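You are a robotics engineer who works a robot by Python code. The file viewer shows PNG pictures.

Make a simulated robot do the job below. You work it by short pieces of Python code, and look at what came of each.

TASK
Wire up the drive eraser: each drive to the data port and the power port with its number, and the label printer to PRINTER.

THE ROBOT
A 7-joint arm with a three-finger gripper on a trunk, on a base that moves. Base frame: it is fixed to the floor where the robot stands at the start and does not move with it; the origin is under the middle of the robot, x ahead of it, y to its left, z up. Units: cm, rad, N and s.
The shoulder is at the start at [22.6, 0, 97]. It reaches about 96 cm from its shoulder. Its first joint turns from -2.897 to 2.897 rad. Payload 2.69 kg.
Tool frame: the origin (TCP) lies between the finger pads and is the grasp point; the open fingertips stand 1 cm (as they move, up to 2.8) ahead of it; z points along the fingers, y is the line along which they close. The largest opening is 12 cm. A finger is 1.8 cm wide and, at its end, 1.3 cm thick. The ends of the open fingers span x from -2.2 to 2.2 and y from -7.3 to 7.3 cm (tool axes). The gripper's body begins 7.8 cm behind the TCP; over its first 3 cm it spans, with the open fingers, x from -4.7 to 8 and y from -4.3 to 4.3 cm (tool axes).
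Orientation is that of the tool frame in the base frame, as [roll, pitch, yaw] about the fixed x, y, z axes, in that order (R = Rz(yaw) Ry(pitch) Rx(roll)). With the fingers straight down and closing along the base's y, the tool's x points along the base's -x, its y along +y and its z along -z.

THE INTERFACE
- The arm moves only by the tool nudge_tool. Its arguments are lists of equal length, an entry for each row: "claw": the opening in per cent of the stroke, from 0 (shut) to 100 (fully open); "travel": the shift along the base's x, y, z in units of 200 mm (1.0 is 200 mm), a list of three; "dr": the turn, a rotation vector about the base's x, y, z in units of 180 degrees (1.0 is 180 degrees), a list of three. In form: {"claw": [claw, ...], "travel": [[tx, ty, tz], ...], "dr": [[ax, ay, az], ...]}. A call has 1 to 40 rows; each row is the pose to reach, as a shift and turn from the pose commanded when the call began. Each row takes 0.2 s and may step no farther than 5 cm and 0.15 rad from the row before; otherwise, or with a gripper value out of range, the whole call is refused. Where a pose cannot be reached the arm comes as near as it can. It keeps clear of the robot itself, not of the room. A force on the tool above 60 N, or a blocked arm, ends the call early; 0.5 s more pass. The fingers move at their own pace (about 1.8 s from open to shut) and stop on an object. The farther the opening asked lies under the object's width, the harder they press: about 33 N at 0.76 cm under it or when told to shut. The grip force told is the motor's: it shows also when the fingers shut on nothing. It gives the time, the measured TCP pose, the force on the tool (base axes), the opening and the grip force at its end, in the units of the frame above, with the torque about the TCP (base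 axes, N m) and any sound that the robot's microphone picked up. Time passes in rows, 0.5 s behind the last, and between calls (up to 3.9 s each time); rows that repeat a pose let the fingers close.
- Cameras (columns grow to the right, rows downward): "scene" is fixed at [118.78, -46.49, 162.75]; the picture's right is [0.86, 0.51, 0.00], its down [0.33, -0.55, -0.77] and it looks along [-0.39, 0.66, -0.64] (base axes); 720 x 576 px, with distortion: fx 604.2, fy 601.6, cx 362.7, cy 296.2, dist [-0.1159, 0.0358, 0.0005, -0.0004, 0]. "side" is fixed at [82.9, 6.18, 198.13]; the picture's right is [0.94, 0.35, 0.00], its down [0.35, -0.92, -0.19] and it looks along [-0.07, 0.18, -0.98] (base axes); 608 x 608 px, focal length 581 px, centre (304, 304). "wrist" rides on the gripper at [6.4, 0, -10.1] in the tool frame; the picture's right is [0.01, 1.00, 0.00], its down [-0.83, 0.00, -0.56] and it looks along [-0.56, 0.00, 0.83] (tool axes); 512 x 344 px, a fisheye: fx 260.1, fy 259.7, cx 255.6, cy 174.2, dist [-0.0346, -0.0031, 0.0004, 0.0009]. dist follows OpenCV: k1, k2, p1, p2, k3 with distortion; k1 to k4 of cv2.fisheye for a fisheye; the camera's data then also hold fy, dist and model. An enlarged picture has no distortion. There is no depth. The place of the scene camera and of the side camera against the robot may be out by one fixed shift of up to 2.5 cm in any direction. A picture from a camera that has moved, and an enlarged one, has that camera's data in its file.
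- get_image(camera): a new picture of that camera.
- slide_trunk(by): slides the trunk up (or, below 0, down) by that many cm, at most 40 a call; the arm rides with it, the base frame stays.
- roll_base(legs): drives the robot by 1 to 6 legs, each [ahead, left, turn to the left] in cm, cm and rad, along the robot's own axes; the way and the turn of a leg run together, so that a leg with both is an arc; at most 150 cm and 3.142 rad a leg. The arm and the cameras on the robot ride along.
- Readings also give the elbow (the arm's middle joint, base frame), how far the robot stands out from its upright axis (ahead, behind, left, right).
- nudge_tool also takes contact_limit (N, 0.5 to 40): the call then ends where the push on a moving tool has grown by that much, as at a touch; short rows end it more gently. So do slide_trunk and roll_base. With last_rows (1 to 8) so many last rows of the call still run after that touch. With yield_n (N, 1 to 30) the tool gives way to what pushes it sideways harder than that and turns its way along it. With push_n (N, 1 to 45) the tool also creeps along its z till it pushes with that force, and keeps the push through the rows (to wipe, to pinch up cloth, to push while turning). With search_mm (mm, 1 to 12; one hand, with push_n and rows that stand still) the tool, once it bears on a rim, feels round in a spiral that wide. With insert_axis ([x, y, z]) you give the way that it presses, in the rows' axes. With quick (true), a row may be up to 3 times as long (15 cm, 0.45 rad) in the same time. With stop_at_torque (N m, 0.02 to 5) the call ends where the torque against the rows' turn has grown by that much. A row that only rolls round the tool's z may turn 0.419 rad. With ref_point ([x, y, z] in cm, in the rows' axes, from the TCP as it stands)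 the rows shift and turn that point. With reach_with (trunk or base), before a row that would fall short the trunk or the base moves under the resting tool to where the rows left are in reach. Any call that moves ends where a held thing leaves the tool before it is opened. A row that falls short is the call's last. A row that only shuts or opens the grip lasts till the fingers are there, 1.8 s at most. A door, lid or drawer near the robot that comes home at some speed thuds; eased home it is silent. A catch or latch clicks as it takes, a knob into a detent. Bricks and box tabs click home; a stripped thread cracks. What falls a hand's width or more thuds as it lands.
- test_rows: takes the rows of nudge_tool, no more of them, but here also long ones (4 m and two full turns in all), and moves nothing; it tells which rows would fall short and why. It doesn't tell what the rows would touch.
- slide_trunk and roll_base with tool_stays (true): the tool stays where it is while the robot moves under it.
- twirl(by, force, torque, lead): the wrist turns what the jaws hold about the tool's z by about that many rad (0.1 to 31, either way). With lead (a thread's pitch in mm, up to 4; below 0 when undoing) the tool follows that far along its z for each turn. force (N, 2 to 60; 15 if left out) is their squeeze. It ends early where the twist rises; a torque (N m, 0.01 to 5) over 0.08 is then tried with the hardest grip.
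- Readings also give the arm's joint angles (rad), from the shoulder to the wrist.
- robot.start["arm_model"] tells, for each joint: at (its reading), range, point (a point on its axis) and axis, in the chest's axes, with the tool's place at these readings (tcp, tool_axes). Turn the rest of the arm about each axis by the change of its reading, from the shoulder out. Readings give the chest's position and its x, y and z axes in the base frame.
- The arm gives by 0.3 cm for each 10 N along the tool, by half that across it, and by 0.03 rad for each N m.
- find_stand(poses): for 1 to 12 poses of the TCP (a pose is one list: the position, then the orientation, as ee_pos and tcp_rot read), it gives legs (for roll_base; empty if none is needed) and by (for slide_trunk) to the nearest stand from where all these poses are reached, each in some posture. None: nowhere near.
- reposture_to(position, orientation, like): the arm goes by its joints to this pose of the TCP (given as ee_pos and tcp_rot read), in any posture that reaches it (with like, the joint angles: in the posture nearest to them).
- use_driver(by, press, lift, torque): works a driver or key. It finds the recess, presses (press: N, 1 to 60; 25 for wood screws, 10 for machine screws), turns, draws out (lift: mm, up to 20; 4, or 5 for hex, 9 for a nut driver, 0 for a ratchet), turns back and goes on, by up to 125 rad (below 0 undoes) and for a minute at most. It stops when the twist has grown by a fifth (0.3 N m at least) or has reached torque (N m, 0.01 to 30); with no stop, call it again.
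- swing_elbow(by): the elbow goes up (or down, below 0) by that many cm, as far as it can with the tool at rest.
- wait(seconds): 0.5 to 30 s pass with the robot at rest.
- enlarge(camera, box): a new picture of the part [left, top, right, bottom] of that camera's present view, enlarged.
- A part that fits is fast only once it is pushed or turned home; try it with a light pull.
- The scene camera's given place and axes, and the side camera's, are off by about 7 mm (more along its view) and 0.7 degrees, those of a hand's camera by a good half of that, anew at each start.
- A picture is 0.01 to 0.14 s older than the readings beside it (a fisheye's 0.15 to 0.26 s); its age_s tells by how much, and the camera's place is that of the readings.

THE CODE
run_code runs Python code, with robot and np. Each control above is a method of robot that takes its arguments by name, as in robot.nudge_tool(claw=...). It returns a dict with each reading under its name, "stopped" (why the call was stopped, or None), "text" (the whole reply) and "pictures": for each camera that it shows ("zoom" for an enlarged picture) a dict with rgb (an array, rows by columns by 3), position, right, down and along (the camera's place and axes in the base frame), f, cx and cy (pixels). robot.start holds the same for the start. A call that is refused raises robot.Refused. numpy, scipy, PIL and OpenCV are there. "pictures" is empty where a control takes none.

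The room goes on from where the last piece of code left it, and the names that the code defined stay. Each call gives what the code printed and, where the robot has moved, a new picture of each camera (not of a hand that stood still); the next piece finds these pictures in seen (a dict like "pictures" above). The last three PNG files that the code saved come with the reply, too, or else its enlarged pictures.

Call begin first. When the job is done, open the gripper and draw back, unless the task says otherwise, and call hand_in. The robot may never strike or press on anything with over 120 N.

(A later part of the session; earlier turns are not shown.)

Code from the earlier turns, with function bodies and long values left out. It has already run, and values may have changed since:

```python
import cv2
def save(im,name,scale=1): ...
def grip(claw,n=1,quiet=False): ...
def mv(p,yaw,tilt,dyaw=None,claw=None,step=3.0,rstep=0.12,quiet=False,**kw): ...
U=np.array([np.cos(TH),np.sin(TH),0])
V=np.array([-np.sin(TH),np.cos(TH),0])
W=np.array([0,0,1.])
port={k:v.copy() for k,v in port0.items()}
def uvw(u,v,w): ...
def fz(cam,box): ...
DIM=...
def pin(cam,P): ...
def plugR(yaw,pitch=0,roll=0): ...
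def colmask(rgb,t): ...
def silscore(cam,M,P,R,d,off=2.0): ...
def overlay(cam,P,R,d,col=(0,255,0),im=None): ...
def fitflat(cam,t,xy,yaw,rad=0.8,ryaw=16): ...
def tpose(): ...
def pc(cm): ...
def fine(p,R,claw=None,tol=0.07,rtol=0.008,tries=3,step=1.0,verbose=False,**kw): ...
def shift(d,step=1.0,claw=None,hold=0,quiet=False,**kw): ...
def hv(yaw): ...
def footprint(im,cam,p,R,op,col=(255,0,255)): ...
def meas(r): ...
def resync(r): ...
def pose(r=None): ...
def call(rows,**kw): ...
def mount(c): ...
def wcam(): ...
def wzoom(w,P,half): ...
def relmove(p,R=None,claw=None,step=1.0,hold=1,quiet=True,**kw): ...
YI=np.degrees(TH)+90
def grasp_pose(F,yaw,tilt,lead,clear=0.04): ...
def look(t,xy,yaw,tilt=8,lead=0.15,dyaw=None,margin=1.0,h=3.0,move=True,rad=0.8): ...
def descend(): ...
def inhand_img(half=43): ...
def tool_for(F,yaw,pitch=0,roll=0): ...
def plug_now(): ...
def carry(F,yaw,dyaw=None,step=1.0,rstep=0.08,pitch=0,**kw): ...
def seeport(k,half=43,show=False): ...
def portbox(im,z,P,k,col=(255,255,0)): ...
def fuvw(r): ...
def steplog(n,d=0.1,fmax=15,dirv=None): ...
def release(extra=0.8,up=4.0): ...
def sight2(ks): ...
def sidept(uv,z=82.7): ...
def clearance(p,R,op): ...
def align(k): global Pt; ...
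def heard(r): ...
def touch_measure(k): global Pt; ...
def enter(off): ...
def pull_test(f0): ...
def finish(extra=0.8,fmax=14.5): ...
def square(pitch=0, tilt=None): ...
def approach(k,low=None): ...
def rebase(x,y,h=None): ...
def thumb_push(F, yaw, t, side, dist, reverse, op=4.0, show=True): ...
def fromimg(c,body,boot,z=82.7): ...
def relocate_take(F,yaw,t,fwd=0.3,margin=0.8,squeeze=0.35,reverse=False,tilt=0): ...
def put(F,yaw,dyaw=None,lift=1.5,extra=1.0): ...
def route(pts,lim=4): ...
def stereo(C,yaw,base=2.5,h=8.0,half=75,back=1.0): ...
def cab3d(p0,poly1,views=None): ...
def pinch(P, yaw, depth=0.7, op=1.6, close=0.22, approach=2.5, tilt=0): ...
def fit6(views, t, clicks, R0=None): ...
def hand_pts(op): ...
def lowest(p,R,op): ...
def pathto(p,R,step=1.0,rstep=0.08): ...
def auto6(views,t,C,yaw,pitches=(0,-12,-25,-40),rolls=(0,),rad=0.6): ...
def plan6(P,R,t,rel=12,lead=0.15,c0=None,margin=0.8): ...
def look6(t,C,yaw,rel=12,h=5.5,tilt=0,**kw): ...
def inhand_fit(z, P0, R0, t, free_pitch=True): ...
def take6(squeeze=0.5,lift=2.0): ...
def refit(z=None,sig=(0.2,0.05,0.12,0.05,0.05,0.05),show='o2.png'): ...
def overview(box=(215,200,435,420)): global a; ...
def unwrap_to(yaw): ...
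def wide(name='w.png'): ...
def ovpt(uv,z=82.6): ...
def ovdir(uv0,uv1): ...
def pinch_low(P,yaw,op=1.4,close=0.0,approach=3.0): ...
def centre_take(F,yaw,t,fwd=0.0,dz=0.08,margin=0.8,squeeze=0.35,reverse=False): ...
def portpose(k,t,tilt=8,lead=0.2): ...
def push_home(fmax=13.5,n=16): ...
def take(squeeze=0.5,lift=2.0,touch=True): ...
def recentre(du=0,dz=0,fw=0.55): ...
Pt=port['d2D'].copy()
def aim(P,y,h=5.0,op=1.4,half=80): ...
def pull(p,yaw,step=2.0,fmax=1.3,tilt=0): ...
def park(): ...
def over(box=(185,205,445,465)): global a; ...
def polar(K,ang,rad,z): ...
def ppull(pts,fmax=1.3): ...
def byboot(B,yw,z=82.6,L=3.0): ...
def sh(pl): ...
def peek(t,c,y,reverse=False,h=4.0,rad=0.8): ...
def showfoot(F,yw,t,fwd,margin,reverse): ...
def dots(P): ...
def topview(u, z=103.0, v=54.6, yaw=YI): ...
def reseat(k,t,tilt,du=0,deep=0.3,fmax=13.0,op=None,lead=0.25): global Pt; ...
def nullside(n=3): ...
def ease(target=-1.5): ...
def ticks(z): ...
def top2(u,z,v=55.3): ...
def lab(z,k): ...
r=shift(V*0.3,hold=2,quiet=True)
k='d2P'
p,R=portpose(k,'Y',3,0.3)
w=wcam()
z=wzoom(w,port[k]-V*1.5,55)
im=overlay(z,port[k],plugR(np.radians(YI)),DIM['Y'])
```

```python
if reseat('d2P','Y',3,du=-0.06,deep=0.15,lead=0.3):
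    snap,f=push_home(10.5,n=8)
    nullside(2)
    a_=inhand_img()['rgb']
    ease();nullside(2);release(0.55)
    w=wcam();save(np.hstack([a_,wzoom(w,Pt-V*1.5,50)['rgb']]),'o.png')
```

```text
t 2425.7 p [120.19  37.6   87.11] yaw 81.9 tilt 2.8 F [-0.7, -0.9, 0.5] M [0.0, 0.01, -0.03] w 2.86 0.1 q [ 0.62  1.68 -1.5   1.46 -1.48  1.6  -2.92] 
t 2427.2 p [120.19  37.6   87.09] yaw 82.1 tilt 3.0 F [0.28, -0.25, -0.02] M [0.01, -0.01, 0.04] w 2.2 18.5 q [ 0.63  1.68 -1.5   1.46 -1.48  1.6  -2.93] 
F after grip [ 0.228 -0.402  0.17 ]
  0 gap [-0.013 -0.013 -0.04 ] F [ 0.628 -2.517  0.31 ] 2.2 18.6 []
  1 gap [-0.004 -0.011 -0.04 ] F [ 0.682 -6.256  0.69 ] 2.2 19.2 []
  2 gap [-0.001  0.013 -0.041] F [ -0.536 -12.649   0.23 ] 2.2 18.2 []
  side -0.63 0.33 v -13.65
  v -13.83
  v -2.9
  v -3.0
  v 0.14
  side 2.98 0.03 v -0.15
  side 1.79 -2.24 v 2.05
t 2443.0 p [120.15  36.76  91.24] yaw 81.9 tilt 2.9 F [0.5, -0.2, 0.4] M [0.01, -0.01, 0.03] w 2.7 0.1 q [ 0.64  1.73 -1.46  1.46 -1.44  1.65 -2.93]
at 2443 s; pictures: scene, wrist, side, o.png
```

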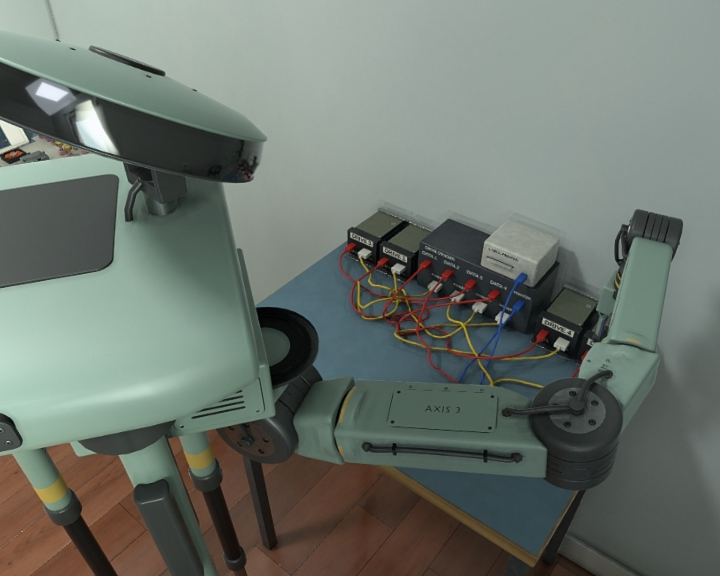

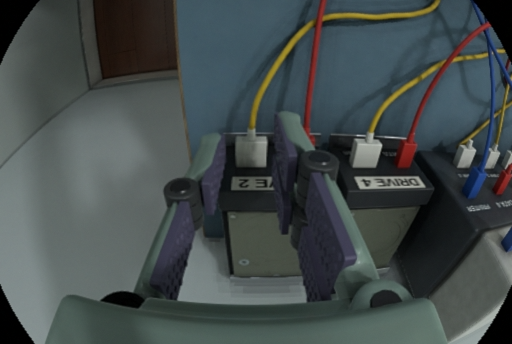

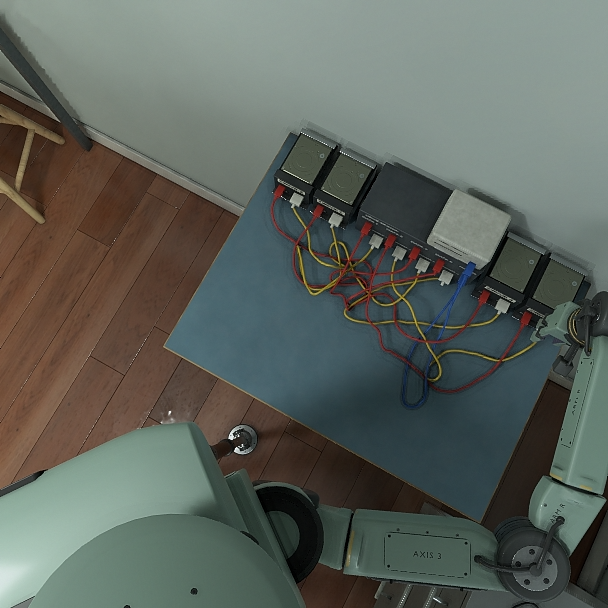

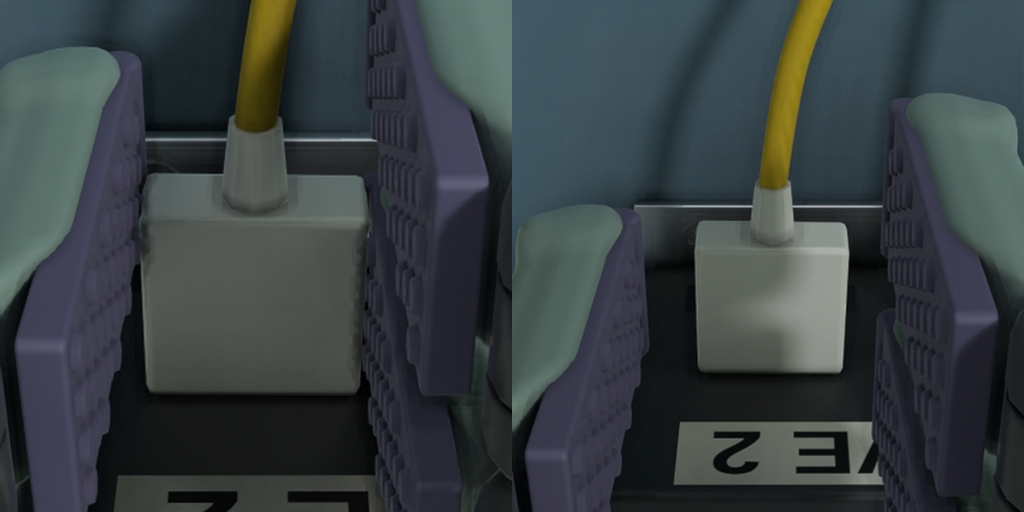

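```python
shift(-V*5+W*7,quiet=True)
mv([116,28,99],0,0,claw=60,quiet=True);mv([116,30,98],YI-180,0,quiet=True)
ims=[]
w=top2(112,97,55.3)
for k in('d2D','d2P'):ims.append(lab(wzoom(w,port[k]-V*1.0,26),k))
mv(pose()[0]+W*4,YI-180,0,quiet=True)
w=top2(103.5,101,55.3)
for k in('d4D','d4P'):ims.append(lab(wzoom(w,port[k]-V*1.0,26),k))
w=top2(88.5,101,52.5)
for k in('P3','D4'):ims.append(lab(wzoom(w,port[k]-V*1.0,26),k))
save(np.vstack([np.hstack(ims[i:i+3]) for i in(0,3)]),'o.png')
```

```text
at 2459 s; pictures: scene, wrist, side, o.png
```

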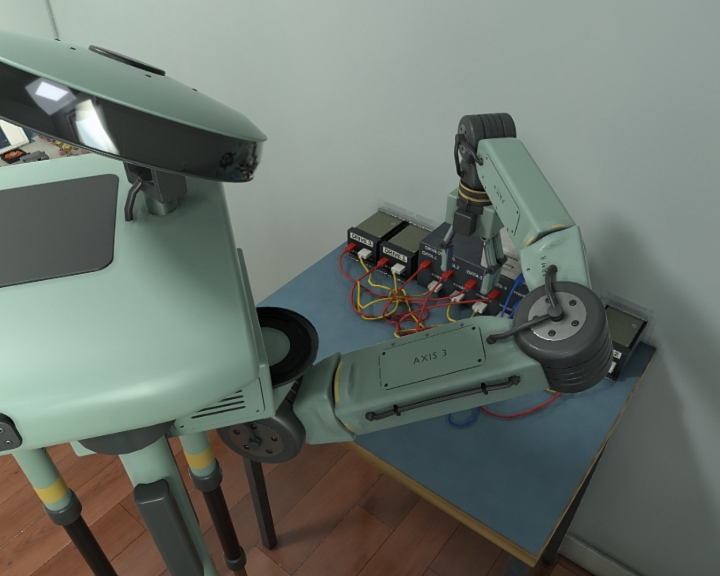

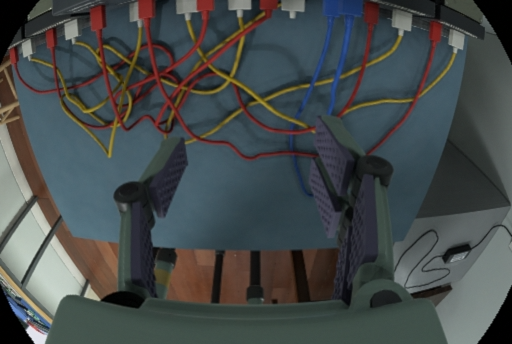

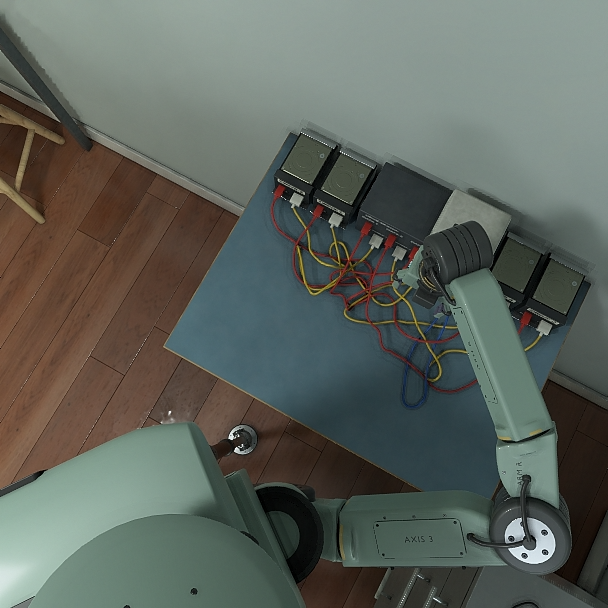

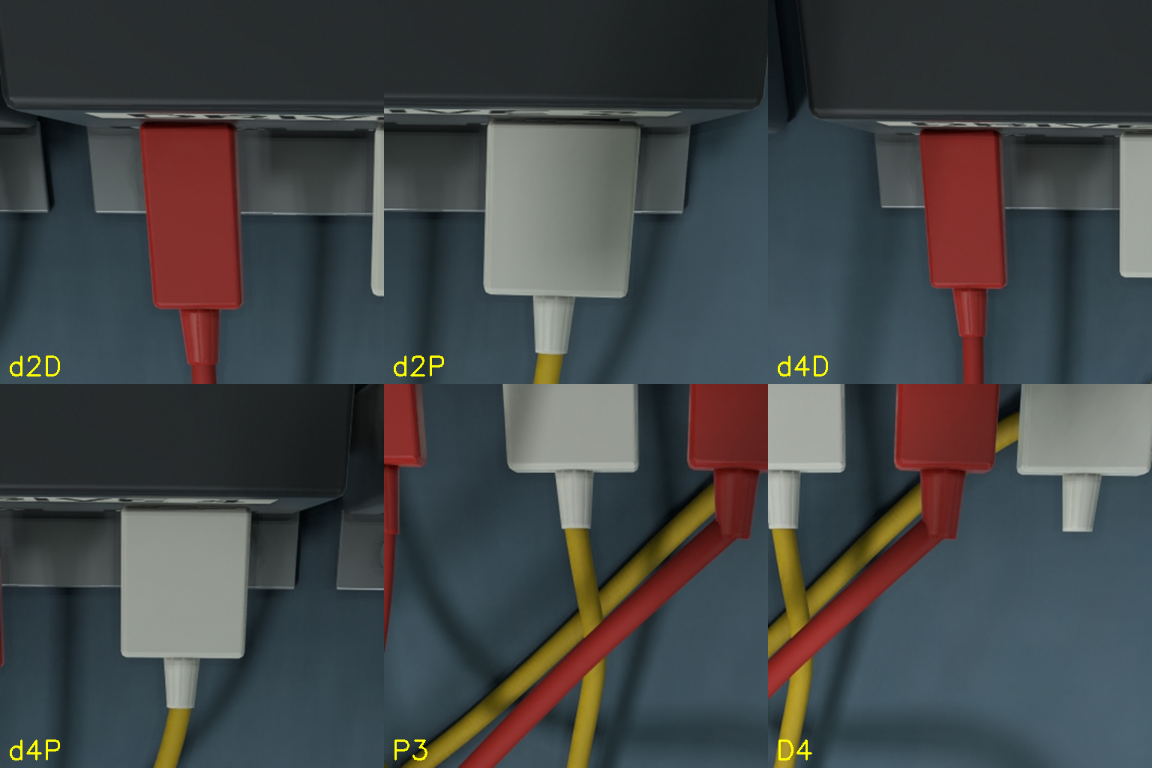

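```python
p=uvw(88.5,49.3,101);mv(p,YI-180,-15,quiet=True);grip(60,3,True);w=wcam()
save(np.hstack([lab(wzoom(w,port[k]-V*1.0,26),k) for k in('P3','D4','P4')]),'o.png')
mv([100,20,104],-60,0,quiet=True)
mv([108,12,106],0,0,claw=100,quiet=True)
r=rebase(62,-34.5,50)
mv([112,2,108],0,0,claw=100,quiet=True);grip(100,4,True)
b=fz('side',(265,180,445,360));save(b['rgb'],'a.png',1.8)
b=fz('side',(335,215,565,425));save(b['rgb'],'b.png',1.8)
```

```text
t 2467.8 p [108.23  12.19 105.81] yaw -0.1 tilt 0.1 F [-0.9, -0.6, -0.8] M [0.01, 0.01, 0.01] w 11.97 0.2 q [ 1.1   1.9  -1.14  1.82 -1.12  1.88 -1.41] 
[62.27, -34.49, 0.87]
at 2471 s; pictures: scene, wrist, side, o.png, a.png, b.png
```

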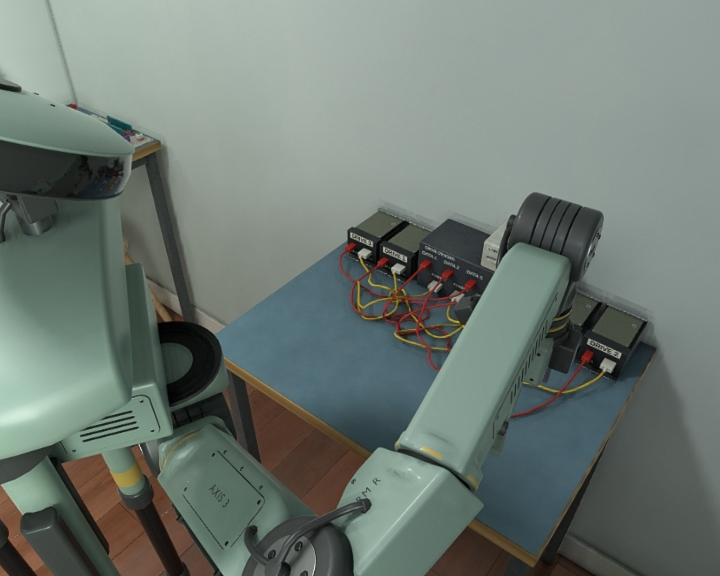

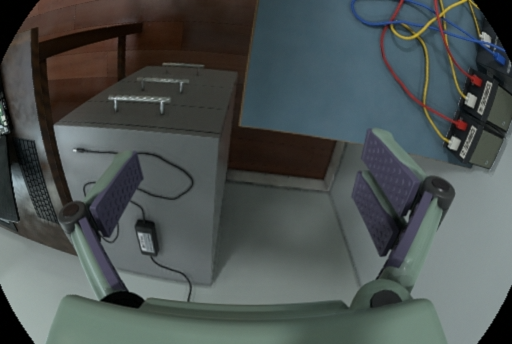

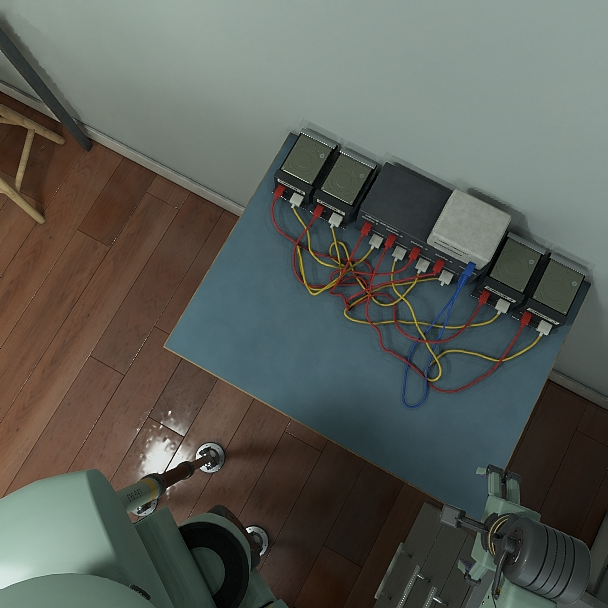

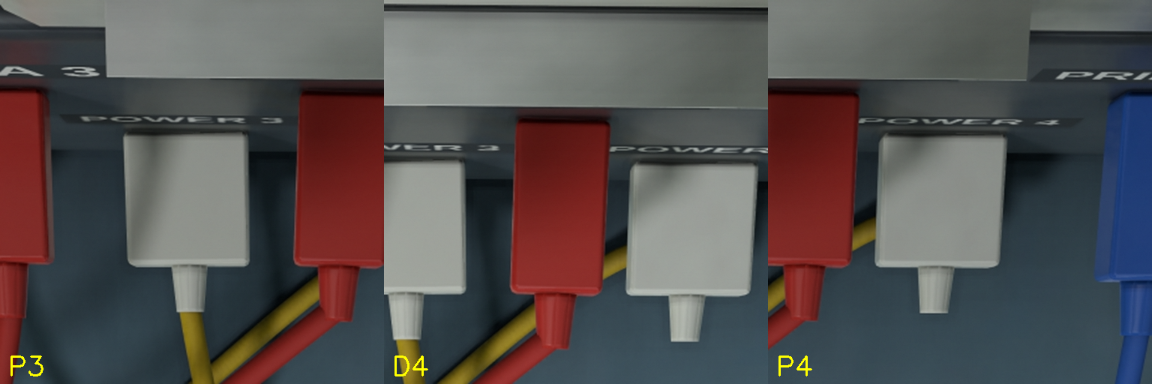

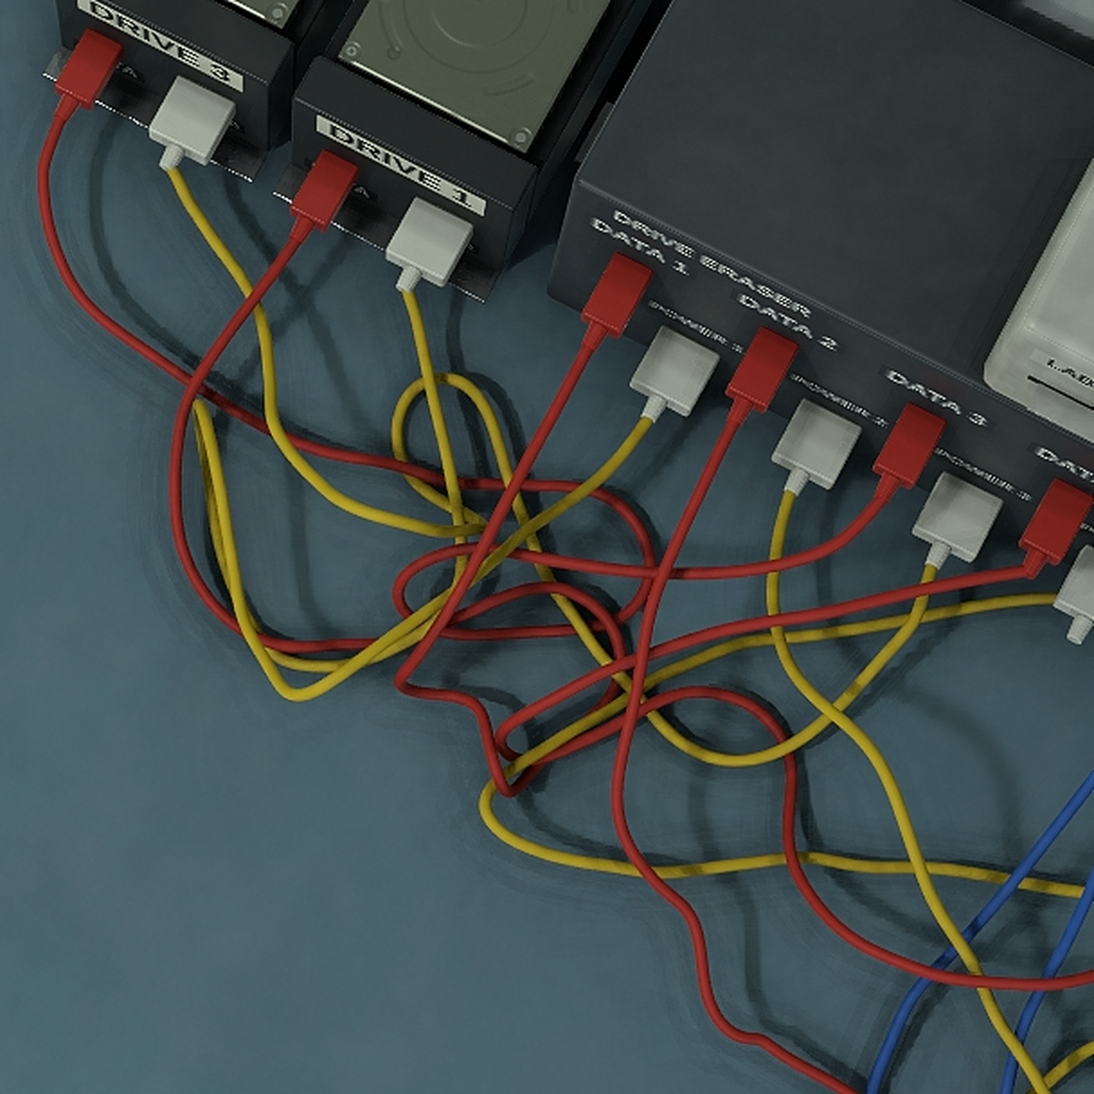

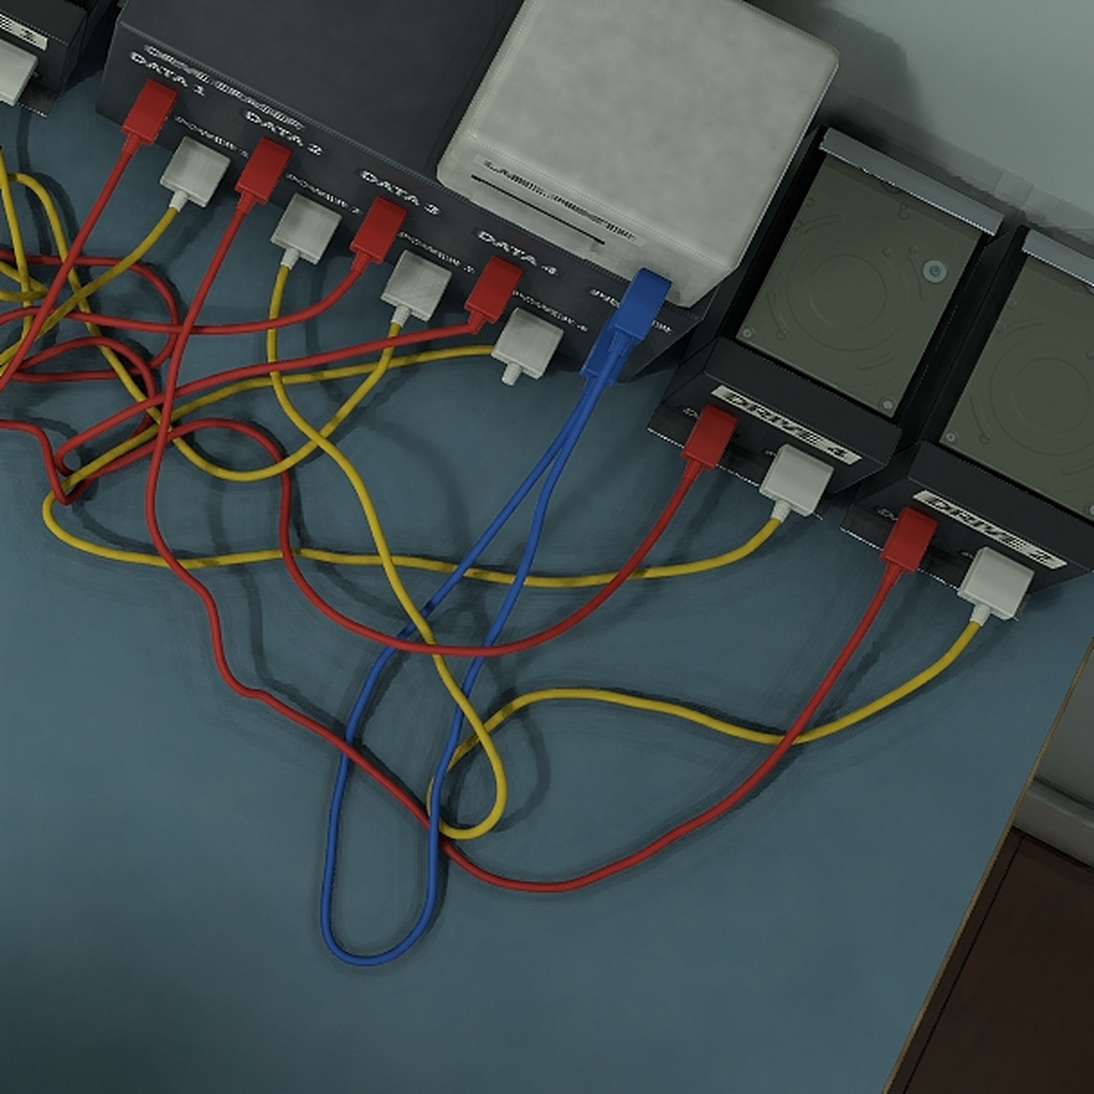

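```python
b0=fz('side',(265,170,575,430))['rgb'].astype(float)
r=robot.wait(seconds=8);print(r['text'][:300])
z=fz('side',(265,170,575,430));b1=z['rgb'].astype(float)
dif=np.abs(cv2.GaussianBlur(b1,(0,0),1.5)-cv2.GaussianBlur(b0,(0,0),1.5)).max(2);print('max change',dif.max(),'pixels over 25:',(dif>25).sum())
save(z['rgb'],'o.png',1.5)
```

```text
t: 2478.6
ee_pos: [111.83, 1.97, 107.97]
tcp_rot: [3.14, 0.002, 3.14]
force: [-0.3, 1.0, 0.1]
mean force: [0.06, -0.04, -0.04]
moment: [0.01, 0.0, -0.01]
gripper_width: 11.97
finger_force: 0.2
joint angles: [1.395, 1.922, -1.063, 1.869, -1.059, 1.913, -1.614]
elbow: [107.4, -31.02, 117.99]
trunk tra
max change 1.658125310652462 pixels over 25: 0
at 2479 s; pictures: scene, wrist, side, o.png
```

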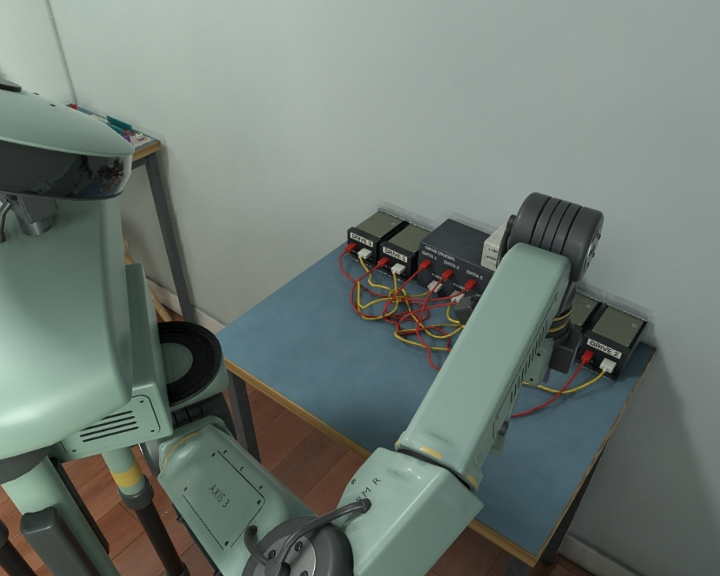

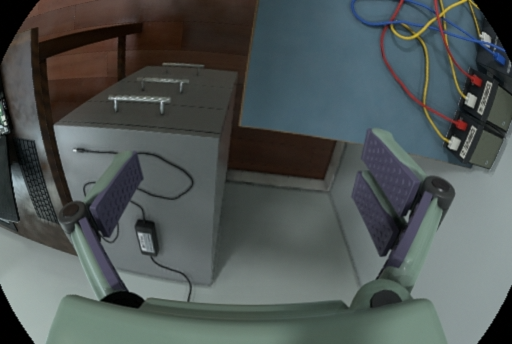

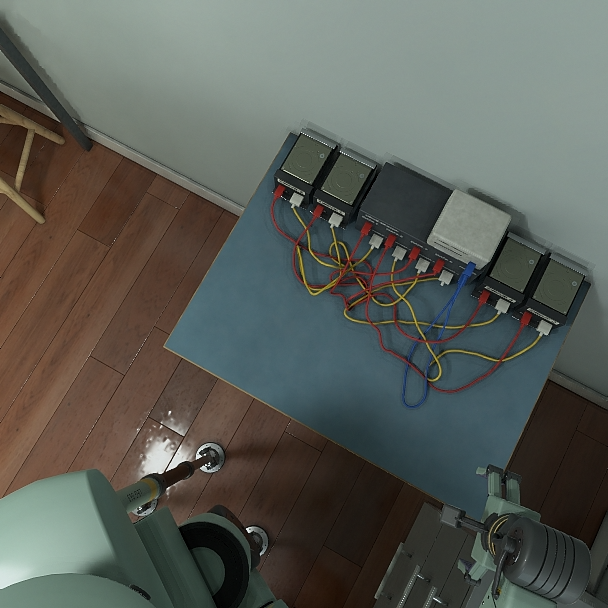

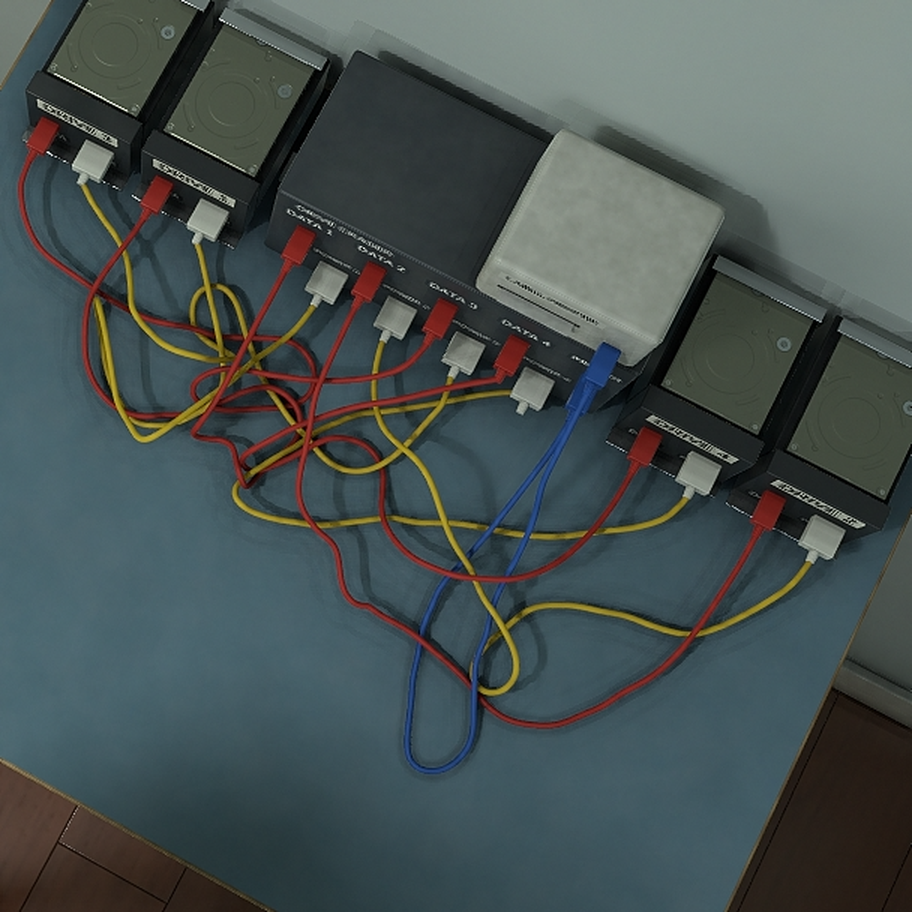

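Request:
hand_in()

```text
Handed in.
```

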